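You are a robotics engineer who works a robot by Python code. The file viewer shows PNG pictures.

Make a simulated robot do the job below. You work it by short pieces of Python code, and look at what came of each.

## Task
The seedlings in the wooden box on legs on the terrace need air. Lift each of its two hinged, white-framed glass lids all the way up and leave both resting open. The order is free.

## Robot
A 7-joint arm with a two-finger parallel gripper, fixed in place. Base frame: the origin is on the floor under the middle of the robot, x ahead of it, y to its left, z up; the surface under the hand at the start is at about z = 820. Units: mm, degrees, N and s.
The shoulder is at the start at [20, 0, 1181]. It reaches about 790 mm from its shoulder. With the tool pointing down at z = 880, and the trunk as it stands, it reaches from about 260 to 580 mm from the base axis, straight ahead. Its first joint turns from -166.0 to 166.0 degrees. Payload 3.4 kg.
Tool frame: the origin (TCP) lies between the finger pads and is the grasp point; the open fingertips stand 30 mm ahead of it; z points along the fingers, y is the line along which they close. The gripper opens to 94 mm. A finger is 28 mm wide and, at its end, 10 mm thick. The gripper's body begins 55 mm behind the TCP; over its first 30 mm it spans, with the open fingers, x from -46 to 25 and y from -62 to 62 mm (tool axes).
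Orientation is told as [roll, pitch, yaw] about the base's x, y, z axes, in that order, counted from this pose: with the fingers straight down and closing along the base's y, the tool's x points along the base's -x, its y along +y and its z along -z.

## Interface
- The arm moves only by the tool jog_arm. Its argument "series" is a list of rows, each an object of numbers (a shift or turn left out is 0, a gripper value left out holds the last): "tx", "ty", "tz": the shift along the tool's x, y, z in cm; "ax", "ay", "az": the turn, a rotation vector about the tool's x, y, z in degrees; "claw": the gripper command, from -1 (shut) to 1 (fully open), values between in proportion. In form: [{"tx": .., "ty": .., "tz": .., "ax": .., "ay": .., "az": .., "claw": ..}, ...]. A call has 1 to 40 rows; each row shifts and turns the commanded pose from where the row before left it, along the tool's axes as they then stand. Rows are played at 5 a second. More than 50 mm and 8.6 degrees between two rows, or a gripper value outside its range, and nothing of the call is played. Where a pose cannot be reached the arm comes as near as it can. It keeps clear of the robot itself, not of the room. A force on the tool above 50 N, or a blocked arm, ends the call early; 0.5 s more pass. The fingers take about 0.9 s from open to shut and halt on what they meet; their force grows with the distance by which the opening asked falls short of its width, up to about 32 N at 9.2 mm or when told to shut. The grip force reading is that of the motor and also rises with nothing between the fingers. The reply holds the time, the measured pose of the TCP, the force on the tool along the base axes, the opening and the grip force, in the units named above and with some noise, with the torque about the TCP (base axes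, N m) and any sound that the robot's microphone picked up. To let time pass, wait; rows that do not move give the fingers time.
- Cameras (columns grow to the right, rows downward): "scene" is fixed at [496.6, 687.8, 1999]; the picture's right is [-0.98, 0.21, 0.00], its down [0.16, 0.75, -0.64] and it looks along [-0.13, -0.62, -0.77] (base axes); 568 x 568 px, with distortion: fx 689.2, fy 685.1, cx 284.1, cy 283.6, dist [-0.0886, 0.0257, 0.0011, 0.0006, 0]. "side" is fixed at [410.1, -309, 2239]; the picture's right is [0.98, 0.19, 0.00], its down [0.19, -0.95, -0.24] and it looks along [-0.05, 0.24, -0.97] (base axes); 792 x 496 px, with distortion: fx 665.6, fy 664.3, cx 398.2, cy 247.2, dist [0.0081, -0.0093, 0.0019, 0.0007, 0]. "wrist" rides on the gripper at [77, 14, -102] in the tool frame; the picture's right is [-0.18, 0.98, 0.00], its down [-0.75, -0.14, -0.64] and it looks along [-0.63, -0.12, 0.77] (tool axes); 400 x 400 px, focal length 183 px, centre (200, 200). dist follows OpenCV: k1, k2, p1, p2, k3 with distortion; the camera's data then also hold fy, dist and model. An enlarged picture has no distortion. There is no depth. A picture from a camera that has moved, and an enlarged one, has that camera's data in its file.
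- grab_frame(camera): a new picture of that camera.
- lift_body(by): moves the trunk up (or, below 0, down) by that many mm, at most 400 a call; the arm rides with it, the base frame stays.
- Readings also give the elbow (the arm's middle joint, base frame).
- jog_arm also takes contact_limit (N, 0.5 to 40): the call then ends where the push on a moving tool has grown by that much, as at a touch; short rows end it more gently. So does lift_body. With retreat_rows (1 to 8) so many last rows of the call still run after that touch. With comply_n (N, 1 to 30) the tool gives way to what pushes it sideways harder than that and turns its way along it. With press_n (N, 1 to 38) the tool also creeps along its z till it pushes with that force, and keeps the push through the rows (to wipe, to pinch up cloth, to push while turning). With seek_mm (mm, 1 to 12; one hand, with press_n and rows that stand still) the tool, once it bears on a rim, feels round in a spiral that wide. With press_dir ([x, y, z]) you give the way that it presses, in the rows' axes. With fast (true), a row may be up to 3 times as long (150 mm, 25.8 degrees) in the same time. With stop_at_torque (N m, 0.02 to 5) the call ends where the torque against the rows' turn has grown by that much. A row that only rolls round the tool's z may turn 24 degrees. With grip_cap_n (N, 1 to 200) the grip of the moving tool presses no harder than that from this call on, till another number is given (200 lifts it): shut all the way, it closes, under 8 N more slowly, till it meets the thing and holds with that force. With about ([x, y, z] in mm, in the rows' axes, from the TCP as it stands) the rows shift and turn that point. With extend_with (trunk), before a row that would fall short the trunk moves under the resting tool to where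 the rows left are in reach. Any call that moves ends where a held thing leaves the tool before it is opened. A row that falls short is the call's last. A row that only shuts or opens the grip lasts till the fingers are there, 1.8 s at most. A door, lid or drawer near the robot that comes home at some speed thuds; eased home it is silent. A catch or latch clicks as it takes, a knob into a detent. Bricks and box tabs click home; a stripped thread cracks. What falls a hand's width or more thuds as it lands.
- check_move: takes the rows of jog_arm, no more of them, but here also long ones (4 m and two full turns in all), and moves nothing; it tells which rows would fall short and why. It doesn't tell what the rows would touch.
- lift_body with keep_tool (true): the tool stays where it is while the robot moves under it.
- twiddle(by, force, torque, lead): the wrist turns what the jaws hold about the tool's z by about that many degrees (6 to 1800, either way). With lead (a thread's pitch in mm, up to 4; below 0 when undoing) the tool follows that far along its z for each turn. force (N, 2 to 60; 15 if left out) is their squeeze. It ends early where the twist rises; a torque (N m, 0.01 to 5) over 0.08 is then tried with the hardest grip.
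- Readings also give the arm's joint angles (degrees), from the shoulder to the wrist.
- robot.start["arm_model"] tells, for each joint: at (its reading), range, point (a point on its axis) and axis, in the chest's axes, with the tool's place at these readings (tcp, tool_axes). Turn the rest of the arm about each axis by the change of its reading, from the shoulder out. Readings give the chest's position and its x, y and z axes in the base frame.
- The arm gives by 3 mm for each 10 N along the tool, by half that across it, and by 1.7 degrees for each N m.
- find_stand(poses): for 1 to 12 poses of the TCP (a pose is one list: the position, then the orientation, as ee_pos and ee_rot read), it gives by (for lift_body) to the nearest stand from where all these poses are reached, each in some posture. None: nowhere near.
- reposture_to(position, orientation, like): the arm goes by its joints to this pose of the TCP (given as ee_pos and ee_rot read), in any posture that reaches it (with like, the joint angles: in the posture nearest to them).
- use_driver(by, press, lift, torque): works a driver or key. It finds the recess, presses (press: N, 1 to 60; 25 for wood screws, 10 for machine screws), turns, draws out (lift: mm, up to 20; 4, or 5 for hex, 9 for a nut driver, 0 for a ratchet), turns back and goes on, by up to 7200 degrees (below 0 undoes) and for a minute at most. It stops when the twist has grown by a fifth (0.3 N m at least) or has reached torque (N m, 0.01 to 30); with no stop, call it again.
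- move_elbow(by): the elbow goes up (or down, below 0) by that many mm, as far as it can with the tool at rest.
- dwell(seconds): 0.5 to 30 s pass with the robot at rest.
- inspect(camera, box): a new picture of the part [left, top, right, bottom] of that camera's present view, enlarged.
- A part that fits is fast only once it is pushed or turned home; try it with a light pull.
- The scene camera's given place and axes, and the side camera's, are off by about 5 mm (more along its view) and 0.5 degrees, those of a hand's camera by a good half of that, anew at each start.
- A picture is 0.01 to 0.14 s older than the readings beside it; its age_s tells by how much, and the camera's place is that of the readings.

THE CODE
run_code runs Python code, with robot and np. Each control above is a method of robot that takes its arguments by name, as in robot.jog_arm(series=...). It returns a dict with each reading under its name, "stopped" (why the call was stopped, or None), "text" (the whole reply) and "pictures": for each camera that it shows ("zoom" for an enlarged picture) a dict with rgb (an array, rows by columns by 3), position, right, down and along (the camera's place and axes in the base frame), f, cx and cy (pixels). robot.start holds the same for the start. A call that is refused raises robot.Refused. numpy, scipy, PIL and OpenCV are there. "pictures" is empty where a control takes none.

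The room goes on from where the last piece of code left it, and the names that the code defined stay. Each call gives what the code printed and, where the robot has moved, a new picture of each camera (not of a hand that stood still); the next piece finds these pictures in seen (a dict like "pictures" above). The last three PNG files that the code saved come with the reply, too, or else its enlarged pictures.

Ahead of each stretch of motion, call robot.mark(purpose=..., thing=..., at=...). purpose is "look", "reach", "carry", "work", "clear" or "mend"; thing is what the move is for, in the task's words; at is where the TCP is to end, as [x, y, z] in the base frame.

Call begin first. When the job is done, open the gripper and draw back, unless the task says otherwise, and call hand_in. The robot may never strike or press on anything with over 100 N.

Request:
begin()

```text
The code runs in /workdir/runs/start0.
clock: 0.0
ee_pos: [370.8, -143.0, 1222.4]
ee_rot: [0.1, 0.1, 0.0]
force: [-0.6, 0.3, 0.2]
moment: [-0.03, -0.01, -0.02]
gripper_width: 93.9
gripper_force: 0.0
joint angles: [25.6, 16.4, 5.5, 92.9, 4.7, 70.8, -24.7]
elbow: [131.6, -46.6, 1478.8]
trunk travel left (down, up): [-301.0, 85.0]
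chest position: [1.3, 0.9, 1180.9]
chest axes: [[1.0, 0.0, -0.0012], [0.0, 1.0, -0.0003], [0.0012, 0.0003, 1.0]]
at 0 s; pictures: scene, wrist, side
```

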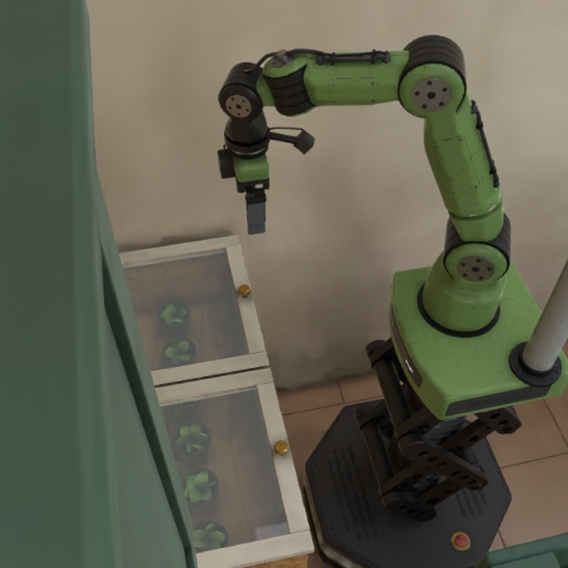

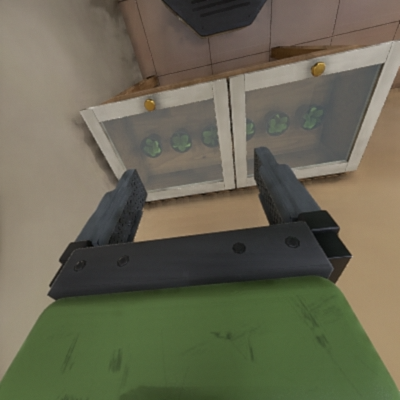

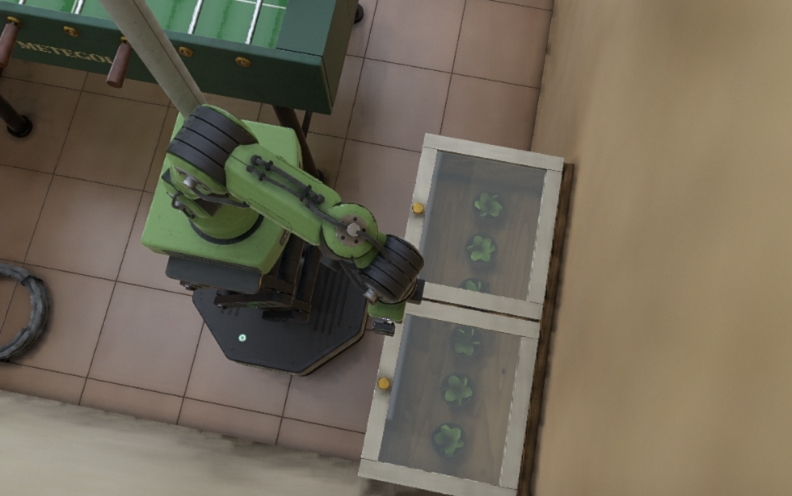

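```python
import json
from PIL import Image
print(robot.start.keys())
print(robot.start['arm_model'])
for k,v in robot.start['pictures'].items():
    print(k,{a:b for a,b in v.items() if a!='rgb'})
r1=robot.inspect(camera='side',box=[380,110,620,350])
r2=robot.inspect(camera='side',box=[340,276,560,496])
r3=robot.inspect(camera='scene',box=[90,210,450,568])
for r in (r1,r2,r3):
    print({a:b for a,b in r['pictures']['zoom'].items() if a!='rgb'}, r['pictures']['zoom']['rgb'].shape)
```

```text
dict_keys(['stopped', 'text', 'clock', 'ee_pos', 'ee_rot', 'force', 'moment', 'gripper_width', 'gripper_force', 'joint angles', 'elbow', 'trunk travel left (down, up)', 'chest position', 'chest axes', 'pictures', 'arm_model'])
{'at': [25.56, 16.35, 5.51, 92.86, 4.66, 70.79, -24.67], 'range': [[-164.0, 164.0], [-84.0, 118.0], [-147.0, 147.0], [2.0, 147.0], [-84.0, 84.0], [-115.0, 115.0], [-172.0, 172.0]], 'point': [[18.7, -0.3, -153.5], [18.5, -0.3, 0.8], [43.0, -12.1, 93.5], [131.1, -50.7, 300.2], [306.2, -114.6, 272.2], [367.8, -142.9, 248.6], [367.9, -142.8, 178.6]], 'axis': [[0.0012, 0.0003, -1.0], [0.4315, 0.9021, 0.0008], [0.2528, -0.1218, 0.9598], [0.3464, 0.9377, 0.0277], [-0.2976, 0.1379, -0.9447], [0.4176, 0.9086, 0.001], [0.0015, 0.0005, -1.0]], 'slides': [False, False, False, False, False, False, False], 'tcp': [368.1, -142.8, 43.6], 'tool_axes': [[-1.0, 0.0001, -0.0015], [0.0001, 1.0, 0.0005], [0.0015, 0.0005, -1.0]]}
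scene {'position': array([ 496.6,  687.8, 1999. ]), 'right': array([-0.9775,  0.211 ,  0.    ]), 'down': array([ 0.1626,  0.7532, -0.6374]), 'along': array([-0.1345, -0.6231, -0.7705]), 'f': 689.2, 'cx': 284.1, 'cy': 283.6, 'fy': 685.1, 'dist': array([-0.0886,  0.0257,  0.0011,  0.0006,  0.    ]), 'model': 'radial', 'age_s': 0.093}
wrist {'position': array([ 293.5, -126.6, 1325.5]), 'right': array([ 1.846e-01,  9.828e-01, -4.000e-04]), 'down': array([ 0.7536, -0.1413,  0.642 ]), 'along': array([ 0.6309, -0.1189, -0.7667]), 'f': 183.1, 'cx': 200.0, 'cy': 200.0, 'age_s': 0.11}
side {'position': array([ 410.1, -309. , 2239. ]), 'right': array([0.9813, 0.1923, 0.    ]), 'down': array([ 0.1866, -0.9523, -0.2414]), 'along': array([-0.0464,  0.2369, -0.9704]), 'f': 665.6, 'cx': 398.2, 'cy': 247.2, 'fy': 664.3, 'dist': array([ 0.0081, -0.0093,  0.0019,  0.0007,  0.    ]), 'model': 'radial', 'age_s': 0.096}
{'position': array([ 410.1, -309. , 2239. ]), 'right': array([0.9813, 0.1923, 0.    ]), 'down': array([ 0.1866, -0.9523, -0.2414]), 'along': array([-0.0464,  0.2369, -0.9704]), 'f': 1378.9, 'cx': 185.3, 'cy': 285.0, 'age_s': 0.096} (498, 792, 3)
{'position': array([ 410.1, -309. , 2239. ]), 'right': array([0.9813, 0.1923, 0.    ]), 'down': array([ 0.1866, -0.9523, -0.2414]), 'along': array([-0.0464,  0.2369, -0.9704]), 'f': 1508.6, 'cx': 278.8, 'cy': -65.2, 'age_s': 0.096} (498, 792, 3)
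{'position': array([ 496.6,  687.8, 1999. ]), 'right': array([-0.9775,  0.211 ,  0.    ]), 'down': array([ 0.1626,  0.7532, -0.6374]), 'along': array([-0.1345, -0.6231, -0.7705]), 'f': 1065.6, 'cx': 306.6, 'cy': 115.9, 'age_s': 0.093} (568, 568, 3)
at 0 s; pictures: 002_zoom.png, 003_zoom.png, 004_zoom.png
```

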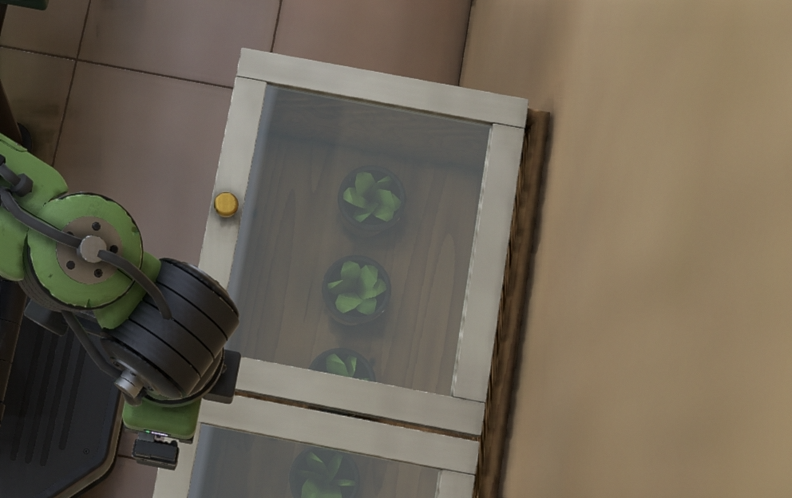

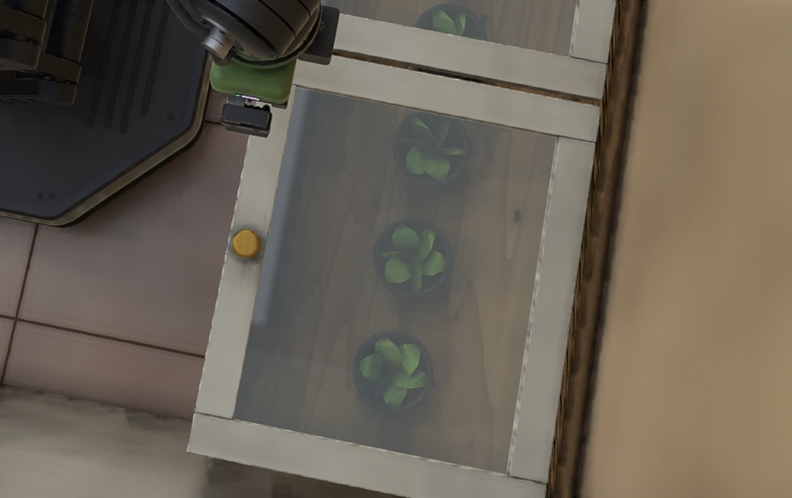

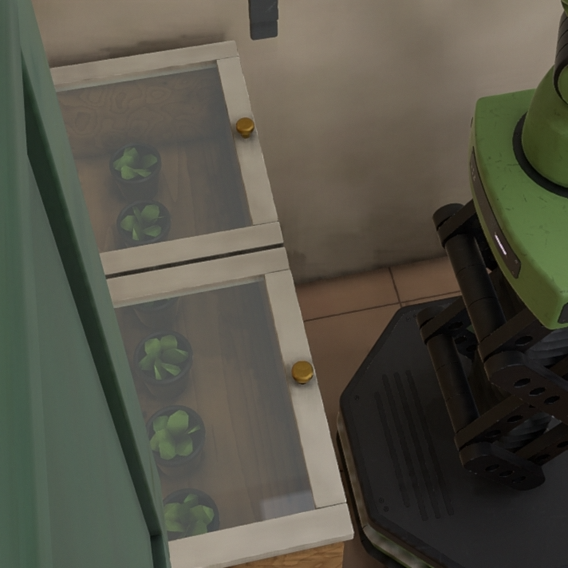

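```python
import cv2
Z={}
def zoom(name,cam,box):
    r=robot.inspect(camera=cam,box=box)
    Z[name]=r['pictures']['zoom']
    return Z[name]
Z['s1']=r1['pictures']['zoom'];Z['s2']=r2['pictures']['zoom'];Z['c']=r3['pictures']['zoom']
a=zoom('cA','scene',[241,408,321,488])
b=zoom('cB','scene',[204,250,284,330])
c=zoom('w','wrist',[70,0,400,330])
Image.fromarray(a['rgb']).save('a.png');Image.fromarray(b['rgb']).save('b.png');Image.fromarray(cv2.resize(c['rgb'],None,fx=2.5,fy=2.5,interpolation=cv2.INTER_CUBIC)).save('c.png')
print(c['rgb'].shape)
```

```text
(400, 400, 3)
at 0 s; pictures: a.png, b.png, c.png
```

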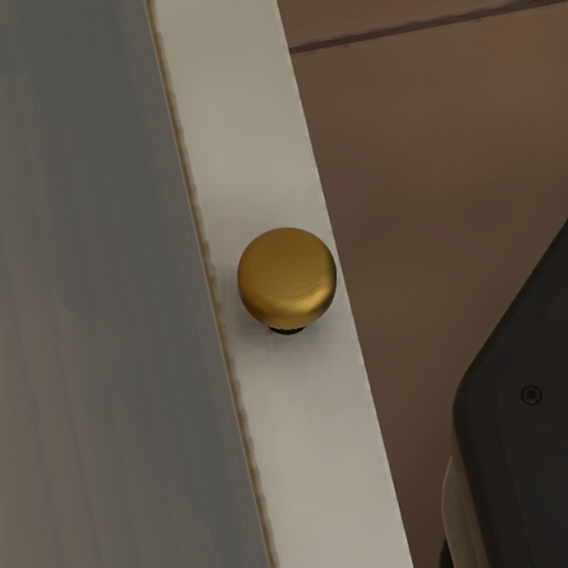

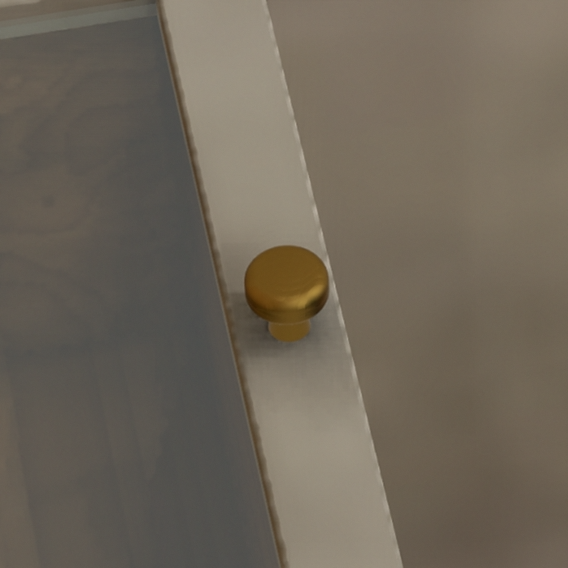

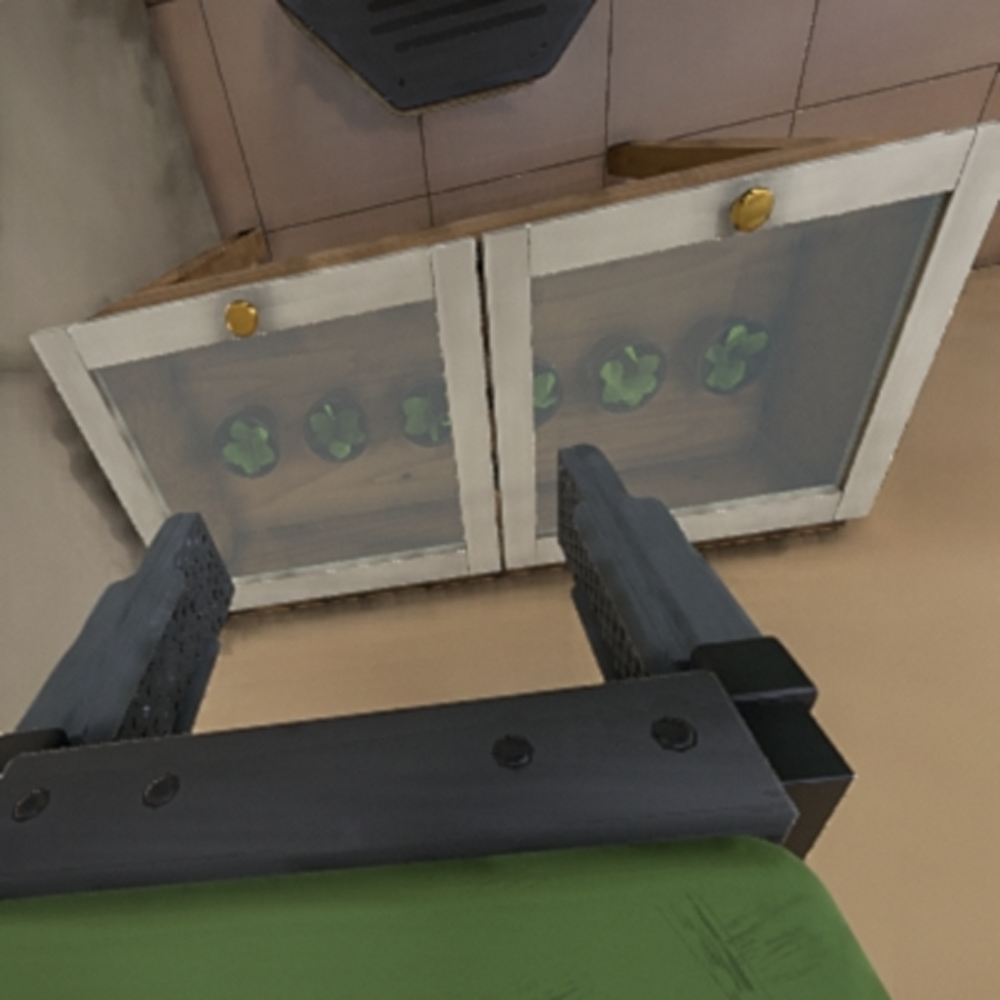

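```python
def ray(p,u,v):
    if 'dist' in p and p.get('dist') is not None:
        K=np.array([[p['f'],0,p['cx']],[0,p.get('fy',p['f']),p['cy']],[0,0,1]])
        x,y=cv2.undistortPoints(np.array([[[u,v]]],float),K,np.array(p['dist']))[0,0]
    else:
        x=(u-p['cx'])/p['f'];y=(v-p['cy'])/p.get('fy',p['f'])
    d=np.array(p['along'])+x*np.array(p['right'])+y*np.array(p['down'])
    return np.array(p['position'],float),d/np.linalg.norm(d)
def tri(obs):
    A=np.zeros((3,3));b=np.zeros(3);R=[ray(*o) for o in obs]
    for o,d in R:
        M=np.eye(3)-np.outer(d,d);A+=M;b+=M@o
    X=np.linalg.solve(A,b)
    return X.round(1),[round(float(np.linalg.norm(np.cross(X-o,d))),1) for o,d in R]
def proj(p,X):
    d=np.array(X,float)-p['position'];z=d@p['along'];x=d@p['right']/z;y=d@p['down']/z
    if p.get('dist') is not None:
        k1,k2,p1,p2,k3=p['dist'];r2=x*x+y*y;s=1+k1*r2+k2*r2*r2
        x,y=x*s+2*p1*x*y+p2*(r2+2*x*x),y*s+p1*(r2+2*y*y)+2*p2*x*y
    return np.array([p['cx']+p['f']*x,p['cy']+p.get('fy',p['f'])*y])
def onz(p,u,v,z):
    o,d=ray(p,u,v);return (o+d*(z-o[2])/d[2]).round(1)
W=Z['w'];print({a:b for a,b in W.items() if a!='rgb'})
w=lambda u,v:(W,u/2.5,v/2.5)
pts={
'knobA':[(Z['s1'],225,204),(Z['cA'],287,270),w(754,208)],
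'knobB':[(Z['s2'],246,243),(Z['cB'],286,275),w(240,317)],
'A front-left':[(Z['s1'],242,48),(Z['c'],353,535)],
'A back-left':[(Z['s1'],528,99),w(868,514)],
'A back-right':[(Z['s1'],480,435),w(505,568)],
'A front-right':[(Z['c'],285,248),w(483,234)],
'B front-left':[(Z['c'],283,242),w(475,238)],
'B back-left':[(Z['s2'],600,106),w(499,570)],
'B front-right':[(Z['s2'],187,452),(Z['c'],234,41),w(30,336)],
'A glass FL':[(Z['s1'],267,83),(Z['c'],316,508),w(955,190)],
'A glass BL':[(Z['s1'],493,123),w(842,490)],
'B glass FR':[(Z['s2'],233,418),(Z['c'],217,60),w(87,370)],
'B glass FL':[(Z['s2'],296,87),(Z['c'],252,226),w(435,298)],
'B glass BL':[(Z['s2'],559,137),w(466,548)],
}
for k,o in pts.items(): print(k,*tri(o), tri(o[:2])[0])
```

```text
{'position': array([ 293.5, -126.6, 1325.5]), 'right': array([ 1.846e-01,  9.828e-01, -4.000e-04]), 'down': array([ 0.7536, -0.1413,  0.642 ]), 'along': array([ 0.6309, -0.1189, -0.7667]), 'f': 221.9, 'cx': 157.6, 'cy': 242.4, 'age_s': 0.11}
knobA [375.2 126.1 832.3] [8.7, 5.1, 4.2] [374.1 128.  836.2]
knobB [ 375.6 -260.9  836. ] [7.6, 6.5, 6.9] [ 375.4 -257.   835.3]
A front-left [358.2 318.4 810.2] [6.7, 6.7] [358.2 318.4 810.2]
A back-left [674.  309.6 821.4] [6.6, 6.6] [674.  309.6 821.4]
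A back-right [668.1 -68.5 834.4] [5.2, 5.2] [668.1 -68.5 834.4]
A front-right [362.4 -67.8 796.8] [0.4, 0.4] [362.4 -67.8 796.8]
B front-left [363.5 -74.7 801.1] [0.6, 0.6] [363.5 -74.7 801.1]
B back-left [667.3 -75.6 837.4] [5.0, 5.0] [667.3 -75.6 837.4]
B front-right [ 360.1 -448.7  812.1] [7.6, 8.2, 7.3] [ 359.4 -447.4  805.5]
A glass FL [394.1 280.9 810.2] [8.2, 4.0, 4.4] [392.3 282.  812.5]
A glass BL [640.5 275.3 819.5] [6.5, 6.5] [640.5 275.3 819.5]
B glass FR [ 393.7 -412.5  815.7] [6.6, 7.7, 8.4] [ 393.  -410.4  808.9]
B glass FL [ 394.8 -106.9  806.6] [9.2, 5.5, 5.7] [ 393.4 -103.8  807.8]
B glass BL [ 634.8 -109.3  833.2] [3.6, 3.6] [ 634.8 -109.3  833.2]
at 0 s; pictures: none, as the robot has not moved
```

```python
S=robot.start['pictures']['side'];C=robot.start['pictures']['scene']
print('wall',onz(Z['s1'],472,0,0),onz(Z['s1'],459,85,0))
print('side wall',onz(S,0,391,0),onz(S,358,460,0), onz(C,278,391,0),onz(C,370,373,0))
a=zoom('sBL','side',[520,135,620,215])
b=zoom('cFL','scene',[240,488,330,568])
c=zoom('sM','side',[490,270,590,350])
Image.fromarray(a['rgb']).save('a.png');Image.fromarray(b['rgb']).save('b.png');Image.fromarray(c['rgb']).save('c.png')
```

```text
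wall [699.7 843.2   0. ] [700.5 680.    0. ]
side wall [-887.6 -490.9    0. ] [ 311.8 -477.9    0. ] [ 266.3 -475.7    0. ] [ -54.4 -478.7   -0. ]
at 0 s; pictures: a.png, b.png, c.png
```

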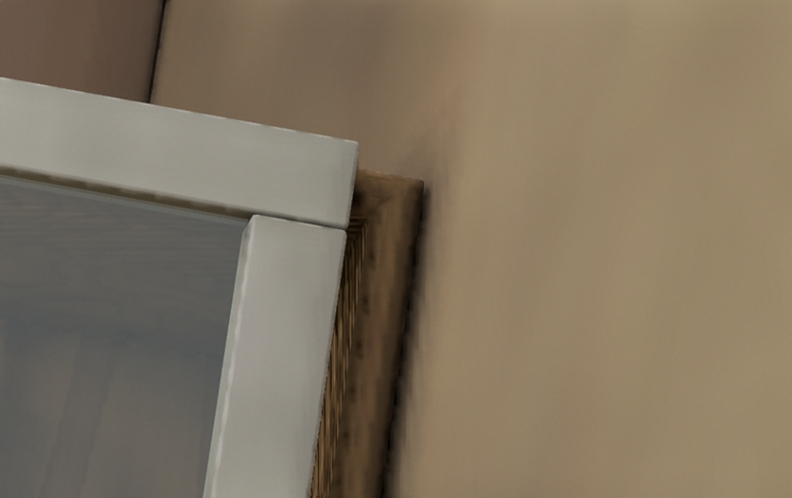

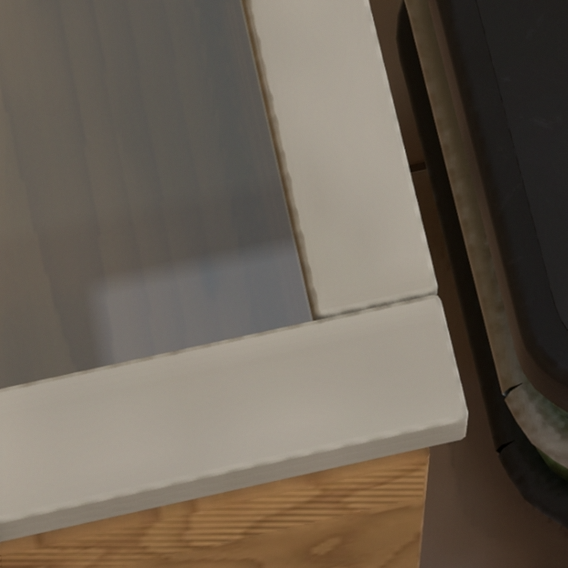

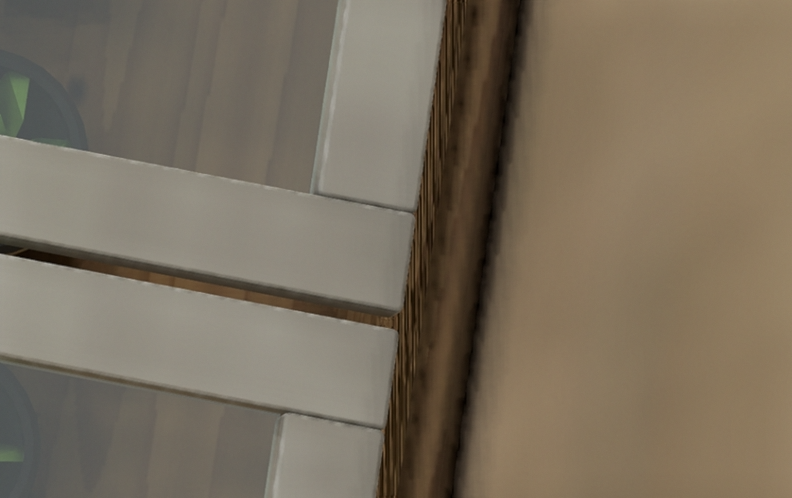

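```python
from scipy.optimize import least_squares
from scipy.spatial.transform import Rotation as Rot
def adj(p,d):
    q=dict(p);R=Rot.from_rotvec(np.radians(d[3:6])).as_matrix()
    q['position']=p['position']+d[:3]
    for k in('right','down','along'): q[k]=R@p[k]
    return q
# model: xh,yc,zh,yaw,slope,L,Wd(half total),gap,rail,kr,kh
def mp(m,name):
    xh,yc,zh,yaw,sl,L,H,g,rl,kr,kh=m
    loc={'knobA':(-kr,(H+g)/2,kh),'knobB':(-kr,-(H+g)/2,kh),'A front-left':(-L,H,0),'A back-left':(0,H,0),'A back-right':(0,g,0),'A front-right':(-L,g,0),
    'B front-left':(-L,-g,0),'B back-left':(0,-g,0),'B front-right':(-L,-H,0),'A glass FL':(-L+rl,H-rl,0),'A glass BL':(-rl,H-rl,0),'B glass FR':(-L+rl,-H+rl,0),'B glass FL':(-L+rl,-g-rl,0),'B glass BL':(-rl,-g-rl,0),
    'A glass BR':(-rl,g+rl,0),'B glass BR':(-rl,-H+rl,0),'A glass FR':(-L+rl,g+rl,0),'stemB':(-kr,-(H+g)/2,0),'stemA':(-kr,(H+g)/2,0)}[name]
    return np.array([xh,yc,zh])+Rot.from_euler('yz',[-sl,yaw],degrees=True).apply(loc)
obs=[('knobA','s',Z['s1'],225.5,203),('knobA','c',Z['cA'],287,268),('knobA','w',*w(755,208)),
('knobB','s',Z['s2'],246,243),('knobB','c',Z['cB'],286,274),('knobB','w',*w(239,317)),
('stemB','c',Z['cB'],289,325),('stemA','c',Z['cA'],287,313),
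('A front-left','s',Z['s1'],242,48),('A front-left','c',Z['cFL'],468,420),
('A back-left','s',Z['sBL'],358,142),('A back-left','w',*w(868,514)),
('A back-right','s',Z['sM'],402,311),('A back-right','w',*w(505,568)),
('A front-right','c',Z['c'],285,248),('A front-right','w',*w(483,234)),
('B front-left','c',Z['c'],283,242),('B front-left','w',*w(475,238)),
('B back-left','s',Z['sM'],399,329),('B back-left','w',*w(499,570)),
('B front-right','s',Z['s2'],187,452),('B front-right','c',Z['c'],234,41),('B front-right','w',*w(30,338)),
('A glass FL','s',Z['s1'],267,83),('A glass FL','c',Z['cFL'],318,317),('A glass FL','w',*w(955,190)),
('A glass BL','s',Z['sBL'],254,214),('A glass BL','w',*w(842,492)),
('A glass BR','s',Z['sM'],320,193),('B glass BL','s',Z['sM'],286,412),('B glass BL','w',*w(466,549)),
('B glass FR','s',Z['s2'],233,418),('B glass FR','c',Z['c'],217,60),('B glass FR','w',*w(87,370)),
('B glass FL','s',Z['s2'],296,87),('B glass FL','c',Z['c'],252,226),('B glass FL','w',*w(435,298)),
('A glass FR','c',Z['c'],264,275),('A glass FR','w',*w(531,277)),('B glass BR','s',Z['s2'],510,475)]
def res(x):
    m=x[:11];D={'s':x[11:17],'c':x[17:23],'w':x[23:29]};r=[]
    for n,c,p,u,v in obs:
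        e=(proj(adj(p,D[c]),mp(m,n))-[u,v])/p['f']
        r+=list(e/(0.0008 if c!='w' else 0.004))
    for c,s in(('s',1),('c',1),('w',.6)):
        r+=list(D[c][:3]/(5*s))+list(D[c][3:]/(.5*s))
    return np.array(r)
x0=np.r_[668,-70,820,0,0,310,380,3,35,293,25,np.zeros(18)]
so=least_squares(res,x0);cov=np.linalg.inv(so.jac.T@so.jac)
np.set_printoptions(suppress=True,precision=2,linewidth=160)
print(so.x[:11]);print(np.sqrt(np.diag(cov))[:11]);print(so.x[11:].reshape(3,6));print(so.cost,np.abs(so.fun).max())
for n in('knobA','knobB','stemA','A front-left','B front-right'):print(n,mp(so.x[:11],n))
for nm,k,wpx,spx in(('cA','knobA',99,48),('cB','knobB',84,42)):
    d=(mp(so.x[:11],k)-Z[nm]['position'])@Z[nm]['along'];print(wpx*d/Z[nm]['f'],spx*d/Z[nm]['f'])
```

```text
[681.42 -70.95 816.89   0.04   0.03 321.15 380.66   4.    34.68 304.9   26.38]
[3.98 3.22 5.29 0.23 0.41 1.7  1.77 0.38 0.37 1.66 1.37]
[[ 1.69 -1.84  1.58 -0.19 -0.23 -0.13]
 [-0.77 -1.99 -0.32 -0.32  0.14 -0.08]
 [-0.33  1.38 -0.45  0.12 -0.03  0.06]]
11.392127535427944 1.335699503216951
knobA [376.39 121.19 843.13]
knobB [ 376.63 -263.47  843.13]
stemA [376.4  121.19 816.75]
A front-left [360.03 309.51 816.74]
B front-right [ 360.51 -451.81  816.74]
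26.014176429320926 12.612934026337419
25.92318416652187 12.961592083260935
at 0 s; pictures: none, as the robot has not moved
```

```python
R0=np.diag([-1.,1,-1])
def Rof(rpy): return Rot.from_euler('xyz',rpy,degrees=True).as_matrix()@R0
def Ra(a,yaw=0): return Rof([0,-a,yaw])
def rows_from(p,R,poses,claws=None):
    rows=[]
    for i,(q,Q) in enumerate(poses):
        t=R.T@(q-p)/10;rv=Rot.from_matrix(R.T@Q).as_rotvec(degrees=True)
        r=dict(zip(('tx','ty','tz','ax','ay','az'),map(float,np.r_[t,rv])))
        if claws is not None and claws[i] is not None: r['claw']=float(claws[i])
        rows.append(r);p,R=q,Q
    return rows
last=robot.start
def cur(): return np.array(last['ee_pos'],float),Rof(last['ee_rot'])
def show(r):
    print(r['text'])
a=zoom('f','scene',[206,140,316,250])
im=a['rgb'].copy();p,R=cur();q=adj(a,so.x[17:23])
for sx in(-14,14):
    for sy in(-47,57):
        cv2.circle(im,tuple(int(round(t)) for t in proj(q,p+R@[sx,sy,30])),3,(255,0,0),-1)
Image.fromarray(im).save('a.png')
def knob(th,y,hx=681,hz=810,k0=(376.5,838)):
    v=Rot.from_euler('y',th,degrees=True).apply([k0[0]-hx,0,k0[1]-hz]);return np.array([hx,y,hz])+v
G=np.array([4,0,17.])
for y in(121,-263):
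    poses=[]
    for th,aa in((0,50),(20,48),(40,46),(60,44),(70,42),(75,40),(80,36),(85,31)):
        poses.append((knob(th,y)-Ra(aa)@G,Ra(aa)))
    print([x[0].round() for x in poses])
    print(robot.check_move(series=rows_from(p,R,poses))['text'])
```

```text
[array([366., 121., 852.]), array([394., 121., 955.]), array([ 456.,  121., 1042.]), array([ 544.,  121., 1103.]), array([ 595.,  121., 1121.]), array([ 621.,  121., 1127.]), array([ 649.,  121., 1131.]), array([ 677.,  121., 1132.])]
would fall short: row 1 (row 1: the arm would meet the robot's body; short by 23.0 mm and 3.0 degrees; another posture of the arm reaches the last pose; with extend_with the robot looks for a place from which the rows are in reach)
[array([ 366., -263.,  852.]), array([ 394., -263.,  955.]), array([ 456., -263., 1042.]), array([ 544., -263., 1103.]), array([ 595., -263., 1121.]), array([ 621., -263., 1127.]), array([ 649., -263., 1131.]), array([ 677., -263., 1132.])]
would fall short: row 8 (row 8: the arm is stretched; short by 28.0 mm and 5.0 degrees; no clear posture reaches the last pose from here; it does with the tool turned by [-18.0, -21.0, -11.0] degrees about the base axes; with extend_with the robot looks for a place from which the rows are in reach)
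at 0 s; pictures: scene, wrist, side, a.png
```

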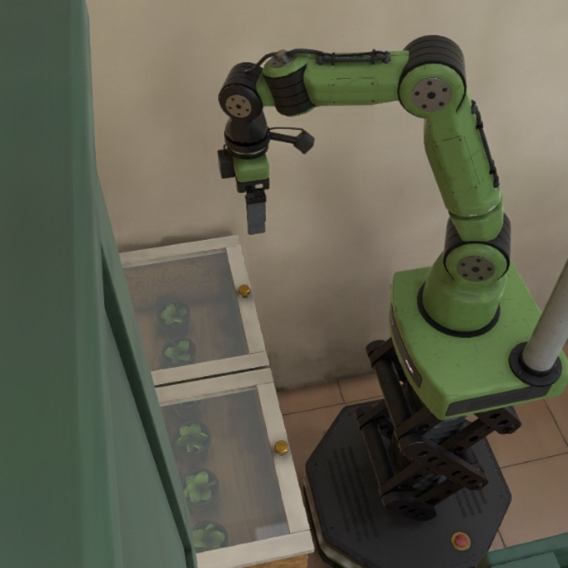

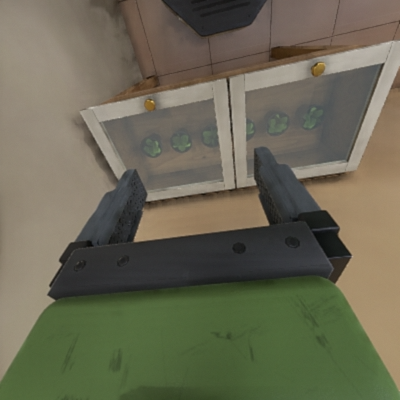

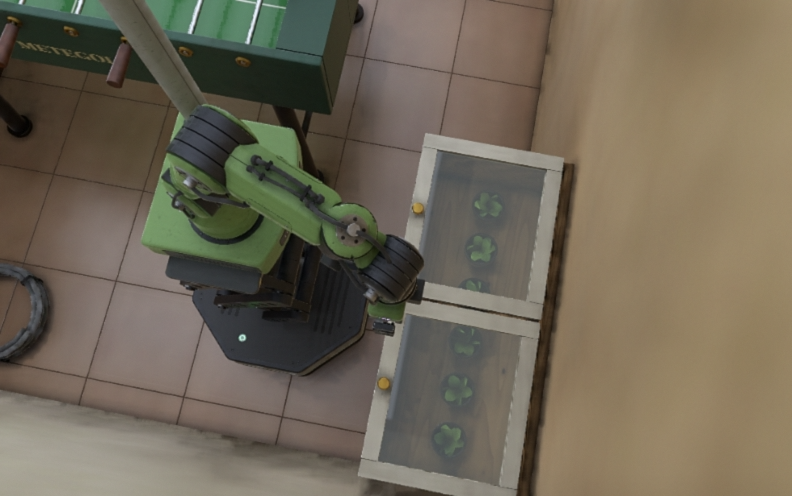

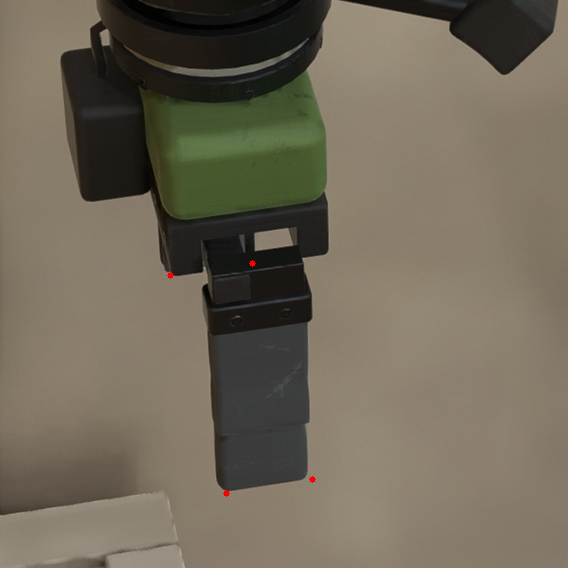

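```python
from scipy.spatial.transform import Slerp
def line(p,R,q,Q,n,ease=True,via=None):
    sl=Slerp([0,1],Rot.from_matrix([R,Q]));out=[]
    for i in range(1,n+1):
        s=i/n
        if ease: s=0.5*s+0.5*(0.5-0.5*np.cos(np.pi*s))
        s=min(s,1)
        x=p+(q-p)*s if via is None else (1-s)**2*p+2*s*(1-s)*via+s*s*q
        out.append((x,sl(s).as_matrix()))
    return out
p,R=cur()
for aa in(35,38,40,42,45):
    Q=Ra(aa);g=knob(0,121)-Q@G;pre=g-Q[:,2]*25+[0,0,35]
    poses=line(p,R,pre,Q,13)+line(pre,Q,g,Q,3)+[(knob(th,121)-Q@G,Q) for th in range(5,81,5)]
    print(aa,pre.round(),robot.check_move(series=rows_from(p,R,poses))['text'])
```

```text
35 [356. 121. 910.] every row is in reach
38 [354. 121. 909.] every row is in reach
40 [353. 121. 908.] every row is in reach
42 [351. 121. 907.] would fall short: row 10, 11 (row 10: joint 4 at its end (1 is at the shoulder); short by 34.0 mm and 4.0 degrees; another posture of the arm reaches the last pose; with extend_with the robot looks for a place from which the rows are in reach)
45 [350. 121. 906.] would fall short: row 9, 10, 11, 12, 13, 32 (row 9: joint 4 at its end (1 is at the shoulder); short by 36.0 mm and 4.0 degrees; another posture of the arm reaches the last pose; with extend_with the robot looks for a place from which the rows are in reach)
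at 0 s; pictures: scene, wrist, side
```

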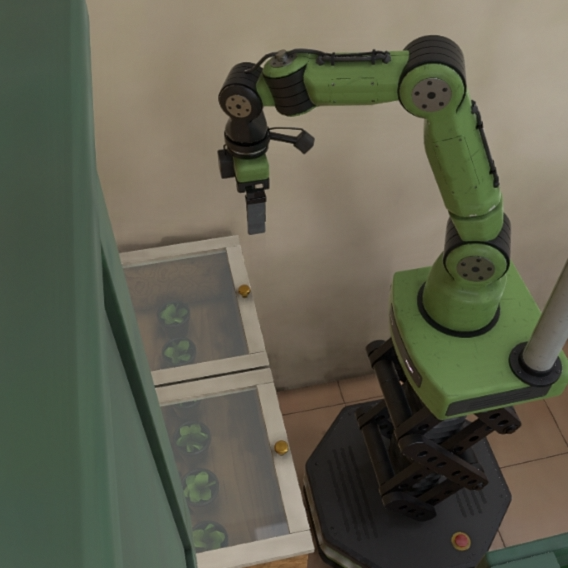

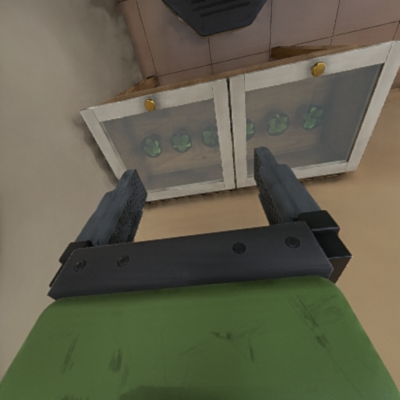

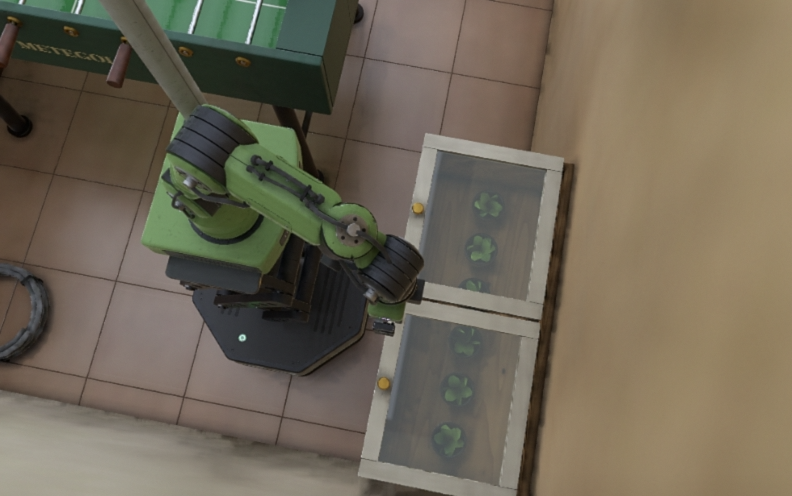

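```python
p,R=cur()
Q=Ra(38);g=knob(0,121)-Q@G;pre=g-Q[:,2]*15+[0,0,30]
poses=line(p,R,pre,Q,13,via=np.array([385,60,1080.]))
rows=rows_from(p,R,poses,claws=list(np.linspace(1,0.2,13)))
print(max(np.linalg.norm([r['tx'],r['ty'],r['tz']]) for r in rows))
ck=robot.check_move(series=rows)['text'];print(ck)
if 'every row' in ck:
    robot.mark(purpose='reach',thing='knob of the left glass lid',at=[float(v) for v in g])
    last=robot.jog_arm(series=rows);show(last);print(pre)
    a=zoom('wA','wrist',[100,100,300,300])
    Image.fromarray(cv2.resize(a['rgb'],None,fx=2,fy=2,interpolation=cv2.INTER_CUBIC)).save('a.png')
```

```text
4.189258312533377
every row is in reach
clock: 3.7
ee_pos: [359.0, 121.4, 895.7]
ee_rot: [-0.3, -38.2, 0.3]
force: [-0.4, -0.3, 0.8]
moment: [0.01, 0.0, 0.03]
gripper_width: 56.1
gripper_force: 0.0
joint angles: [-34.9, 63.6, 7.7, 140.2, 44.9, -47.6, 63.9]
elbow: [267.5, 176.1, 1293.0]
joints allow a turn about the tool's z of: [110.0, -240.0]
trunk travel left (down, up): [-301.0, 85.0]
chest position: [1.6, 2.3, 1181.0]
chest axes: [[1.0, 0.0, -0.0013], [0.0, 1.0, -0.0015], [0.0013, 0.0015, 1.0]]
[359.95 121.   895.68]
at 4 s; pictures: scene, wrist, side, a.png
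```

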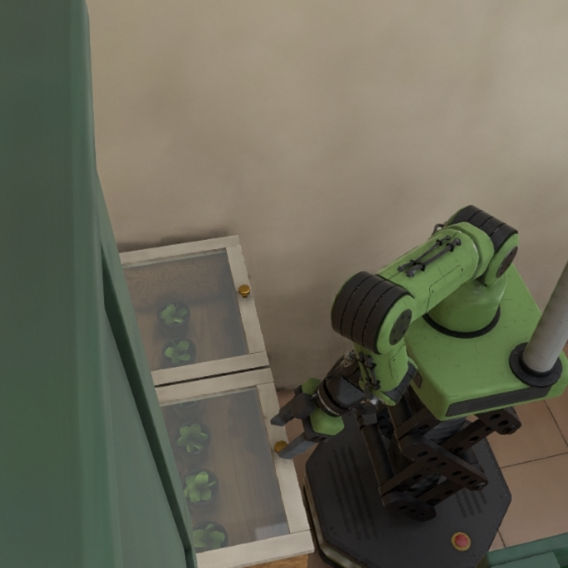

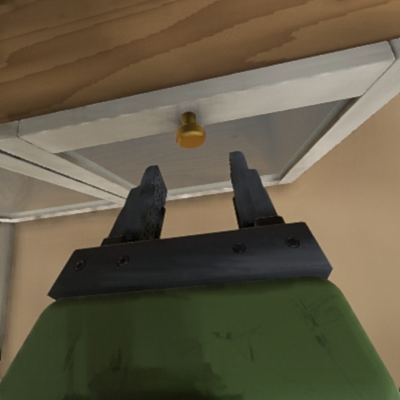

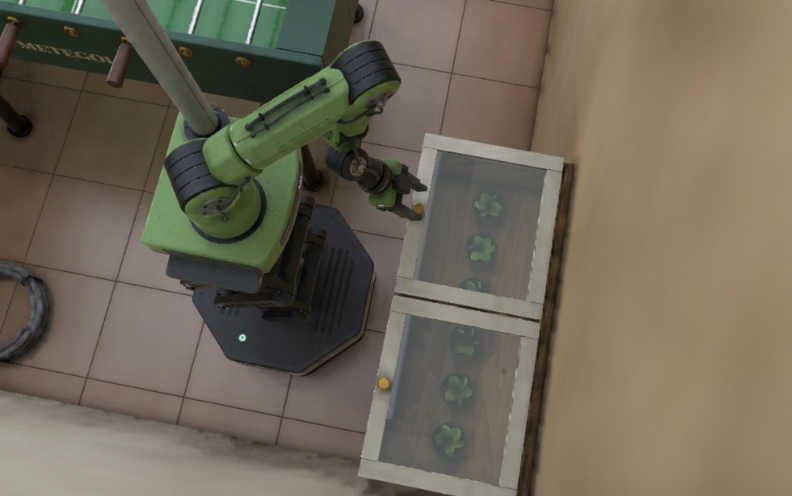

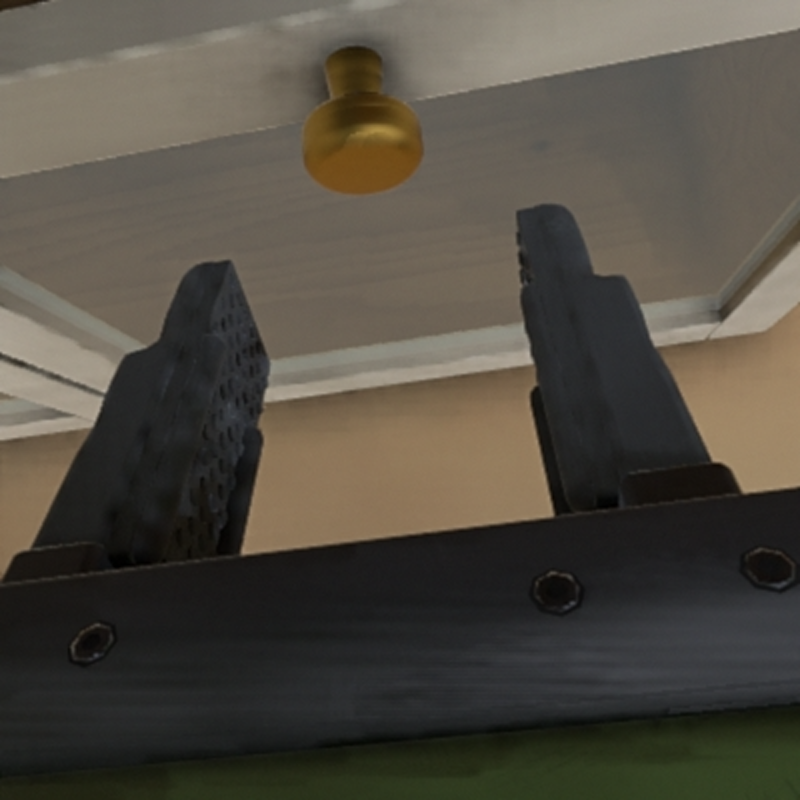

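```python
WA=Z['wA'];W2=seen['wrist']
print({a:b for a,b in WA.items() if a!='rgb'})
p,R=cur()
for s in(-1,1):
    for sx in(14,-14): print(s,sx,2*proj(WA,p+R@[sx,s*28,30]))
for n in('knobA','stemA','A back-left','A glass BL'):print(n,2*proj(WA,mp(so.x[:11],n)))
for n in('A front-right','B front-left','A glass FL','A glass FR','A back-left'):print(n,2.5*proj(W2,mp(so.x[:11],n)))
Image.fromarray(cv2.resize(W2['rgb'],None,fx=2.5,fy=2.5,interpolation=cv2.INTER_CUBIC)).save('b.png')
a=zoom('wA2','wrist',[156,95,226,165])
Image.fromarray(cv2.resize(a['rgb'],None,fx=2,fy=2,interpolation=cv2.INTER_CUBIC)).save('a.png')
c=zoom('sA','side',[360,160,480,240]);Image.fromarray(c['rgb']).save('c.png')
```

```text
{'position': array([235.2, 136.2, 929.4]), 'right': array([0.14, 0.98, 0.11]), 'down': array([ 0.2 , -0.14,  0.97]), 'along': array([ 0.97, -0.12, -0.21]), 'f': 366.2, 'cx': 200.0, 'cy': 200.0, 'age_s': 0.103}
-1 14 [246.05 238.54]
-1 -14 [285.72 350.07]
1 14 [527.   189.13]
1 -14 [536.82 310.88]
knobA [380.36 147.71]
stemA [367.84  41.06]
A back-left [772.26 322.76]
A glass BL [728.96 313.54]
A front-right [-27.4  345.98]
B front-left [-45.69 349.81]
A glass FL [913.08 225.76]
A glass FR [141.24 373.53]
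A back-left [732.66 451.72]
at 4 s; pictures: b.png, a.png, c.png
```

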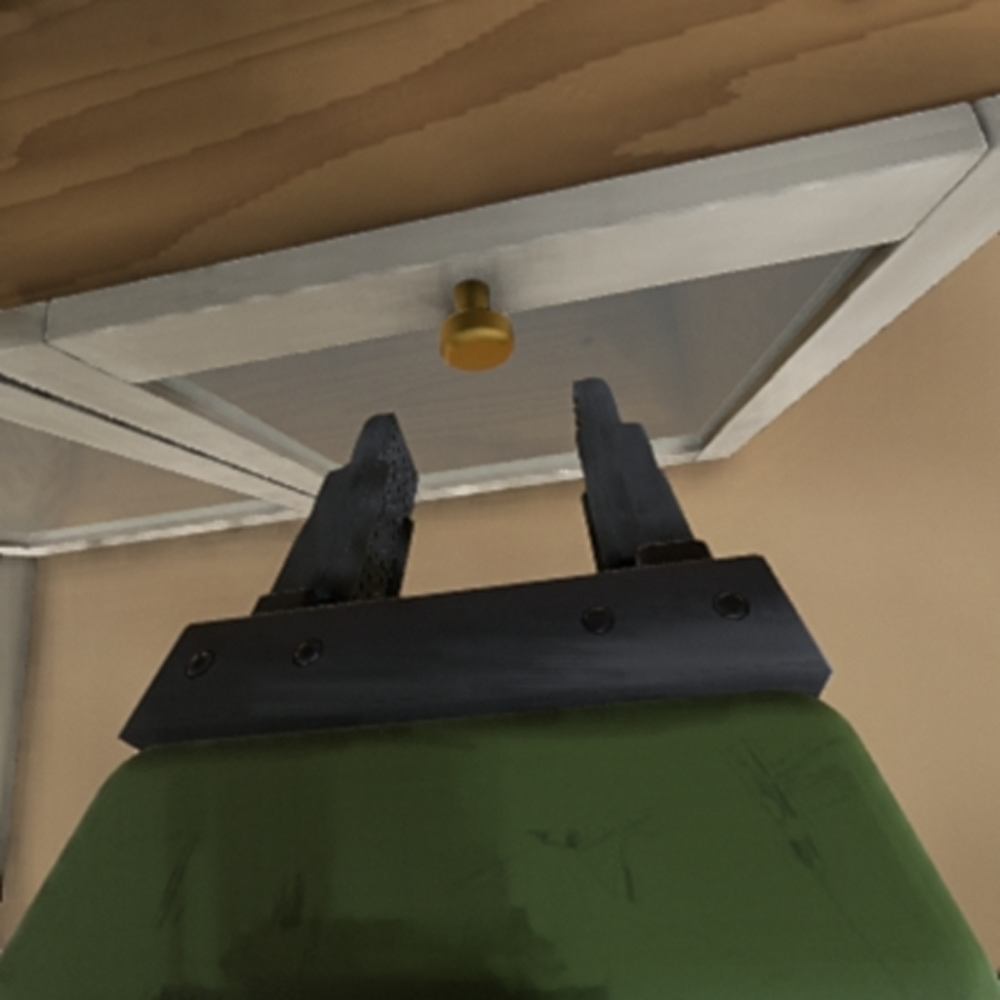

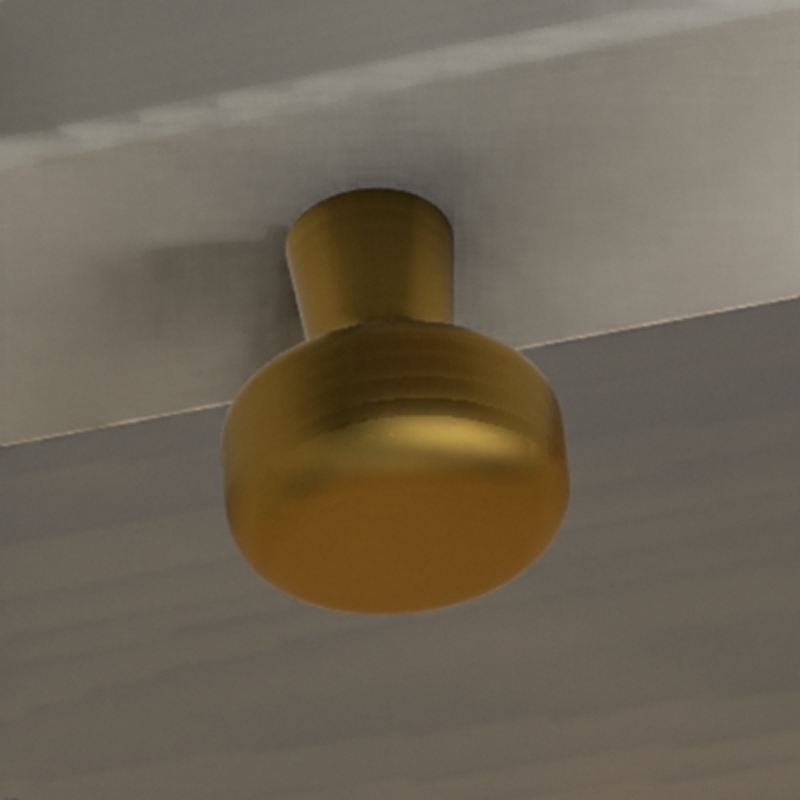

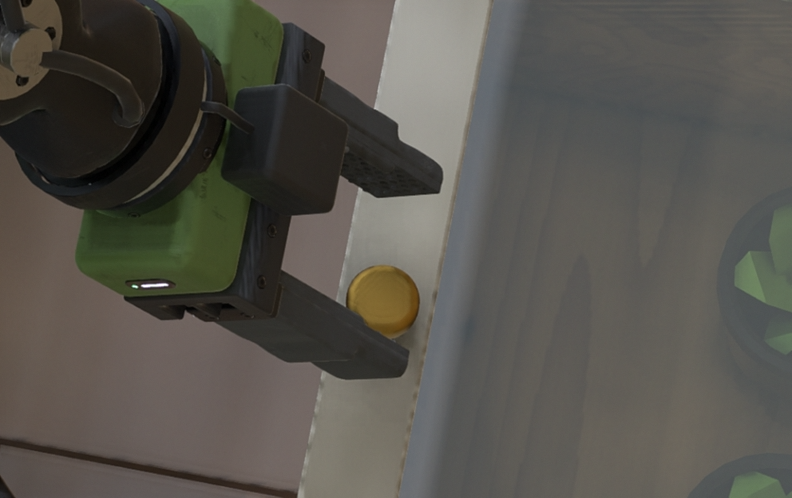

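```python
p1,R1=cur();p0=np.array(robot.start['ee_pos']);Rs=Rof(robot.start['ee_rot'])
obs2=[('knobA',Z['wA2'],400/2,535/2),('stemA',Z['wA2'],370/2,243/2),('A back-left',WA,764/2,331/2),('A glass BL',WA,720/2,322/2),('A glass FL',W2,901/2.5,242/2.5),('A glass FR',W2,135/2.5,383/2.5)]
fobs=[('w',R1,WA,p1+R1@[13.3,-28,29.3],232/2,260/2),('w',R1,WA,p1+R1@[-13.3,-28,29.3],270/2,364/2),('w',R1,WA,p1+R1@[13.3,28,29.3],517/2,210/2),
('s',None,Z['sA'],p1+R1@[-13.3,28,29.3],442,192),('s',None,Z['sA'],p1+R1@[-13.3,-28,29.3],409,349),
('c',None,Z['f'],p0+Rs@[0,57,30],262,485)]
def wadj(p,d,R): return adj(p,np.r_[R@d[:3],R@d[3:]])
def res2(x):
    m=x[:11];D={'s':x[11:17],'c':x[17:23],'w':x[23:29]};r=[]
    for n,c,p,u,v in obs:
        q=adj(p,D[c]) if c!='w' else wadj(p,D[c],Rs)
        r+=list((proj(q,mp(m,n))-[u,v])/p['f']/(0.0008 if c!='w' else 0.004))
    for n,p,u,v in obs2:
        r+=list((proj(wadj(p,D['w'],R1),mp(m,n))-[u,v])/p['f']/0.005)
    for c,R,p,X,u,v in fobs:
        q=adj(p,D[c]) if c!='w' else wadj(p,D[c],R)
        r+=list((proj(q,X)-[u,v])/p['f']/(0.001 if c!='w' else 0.008))
    for c,s in(('s',1),('c',1),('w',.6)):
        r+=list(D[c][:3]/(5*s))+list(D[c][3:]/(.5*s))
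    r+=[m[4]/0.1]
    return np.array(r)
s2=least_squares(res2,so.x);cov=np.linalg.inv(s2.jac.T@s2.jac)
print(s2.x[:11]);print(np.sqrt(np.diag(cov))[:11]);print(s2.x[11:].reshape(3,6));print(s2.cost,np.abs(s2.fun).max())
M=s2.x[:11];Ds,Dc,Dw=s2.x[11:].reshape(3,6)
for n in('knobA','knobB','stemA','A front-left','B front-right'):print(n,mp(M,n))
def onx(p,u,v,x):
    o,d=ray(p,u,v);return (o+d*(x-o[0])/d[0]).round(1)
q=wadj(W2,Dw,R1);xf=M[0]-M[5]
print('rail',onx(q,988/2.5,148/2.5,xf),onx(q,970/2.5,102/2.5,xf),onx(q,46/2.5,340/2.5,xf),onx(q,48/2.5,302/2.5,xf))
q=wadj(Z['wA2'],Dw,R1);xk=M[0]-M[9]
print('head',onx(q,380/2,320/2,xk-12.5),onx(q,410/2,612/2,xk+11.5))
print('wall',onz(adj(Z['s1'],Ds),472,0,0),onz(adj(Z['s1'],Ds),459,85,0),onz(adj(Z['sBL'],Ds),424,182,800))
```

```text
[677.66 -71.25 819.7   -0.05   0.01 319.67 378.97   4.02  34.6  303.49  25.58]
[1.19 1.08 0.95 0.16 0.09 0.96 0.82 0.37 0.32 0.93 0.82]
[[ 0.45 -1.49 -2.05 -0.16 -0.16 -0.2 ]
 [-1.61 -4.02 -4.71 -0.4   0.2  -0.15]
 [ 3.29  3.33  0.01  0.03 -0.12 -0.  ]]
16.453523158416697 1.356637448965756
knobA [374.33 120.5  845.25]
knobB [ 374.01 -262.5   845.25]
stemA [374.33 120.5  819.67]
A front-left [358.3  307.98 819.67]
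B front-right [ 357.68 -449.96  819.67]
rail [358.  273.1 819.4] [358.  273.3 803.1] [358.  -32.4 818.8] [358.  -33.3 803.1]
head [361.7 122.4 835.8] [385.7 119.  845.3]
wall [709.9 832.    0. ] [710.2 669.4   0. ] [707.  305.7 800. ]
at 4 s; pictures: none, as the robot has not moved
```

```python
G=np.array([4,0,18.]);KA=np.array([374.3,120.5,840.]);Q=Ra(38)
p,R=cur();g=KA-Q@G
rows=rows_from(p,R,line(p,R,g,Q,4),claws=[.15,.1,.05,0])+[{'claw':-1}]
last=robot.jog_arm(series=rows);show(last);print(g)
a=zoom('wA3','wrist',[130,110,270,250])
Image.fromarray(cv2.resize(a['rgb'],None,fx=2,fy=2,interpolation=cv2.INTER_CUBIC)).save('a.png')
```

```text
clock: 6.0
ee_pos: [367.6, 121.2, 857.3]
ee_rot: [0.3, -38.0, -0.6]
force: [0.9, 2.5, 0.3]
moment: [0.14, 0.03, 0.03]
gripper_width: 25.5
gripper_force: 31.5
joint angles: [-33.7, 71.0, 7.0, 133.9, 44.2, -49.7, 62.8]
elbow: [279.5, 177.9, 1253.1]
joints allow a turn about the tool's z of: [110.0, -230.0]
trunk travel left (down, up): [-301.0, 85.0]
chest position: [1.2, 2.1, 1180.9]
chest axes: [[1.0, 0.0001, -0.0016], [-0.0001, 1.0, -0.0018], [0.0016, 0.0018, 1.0]]
[366.37 120.5  856.65]
at 6 s; pictures: scene, wrist, side, a.png
```

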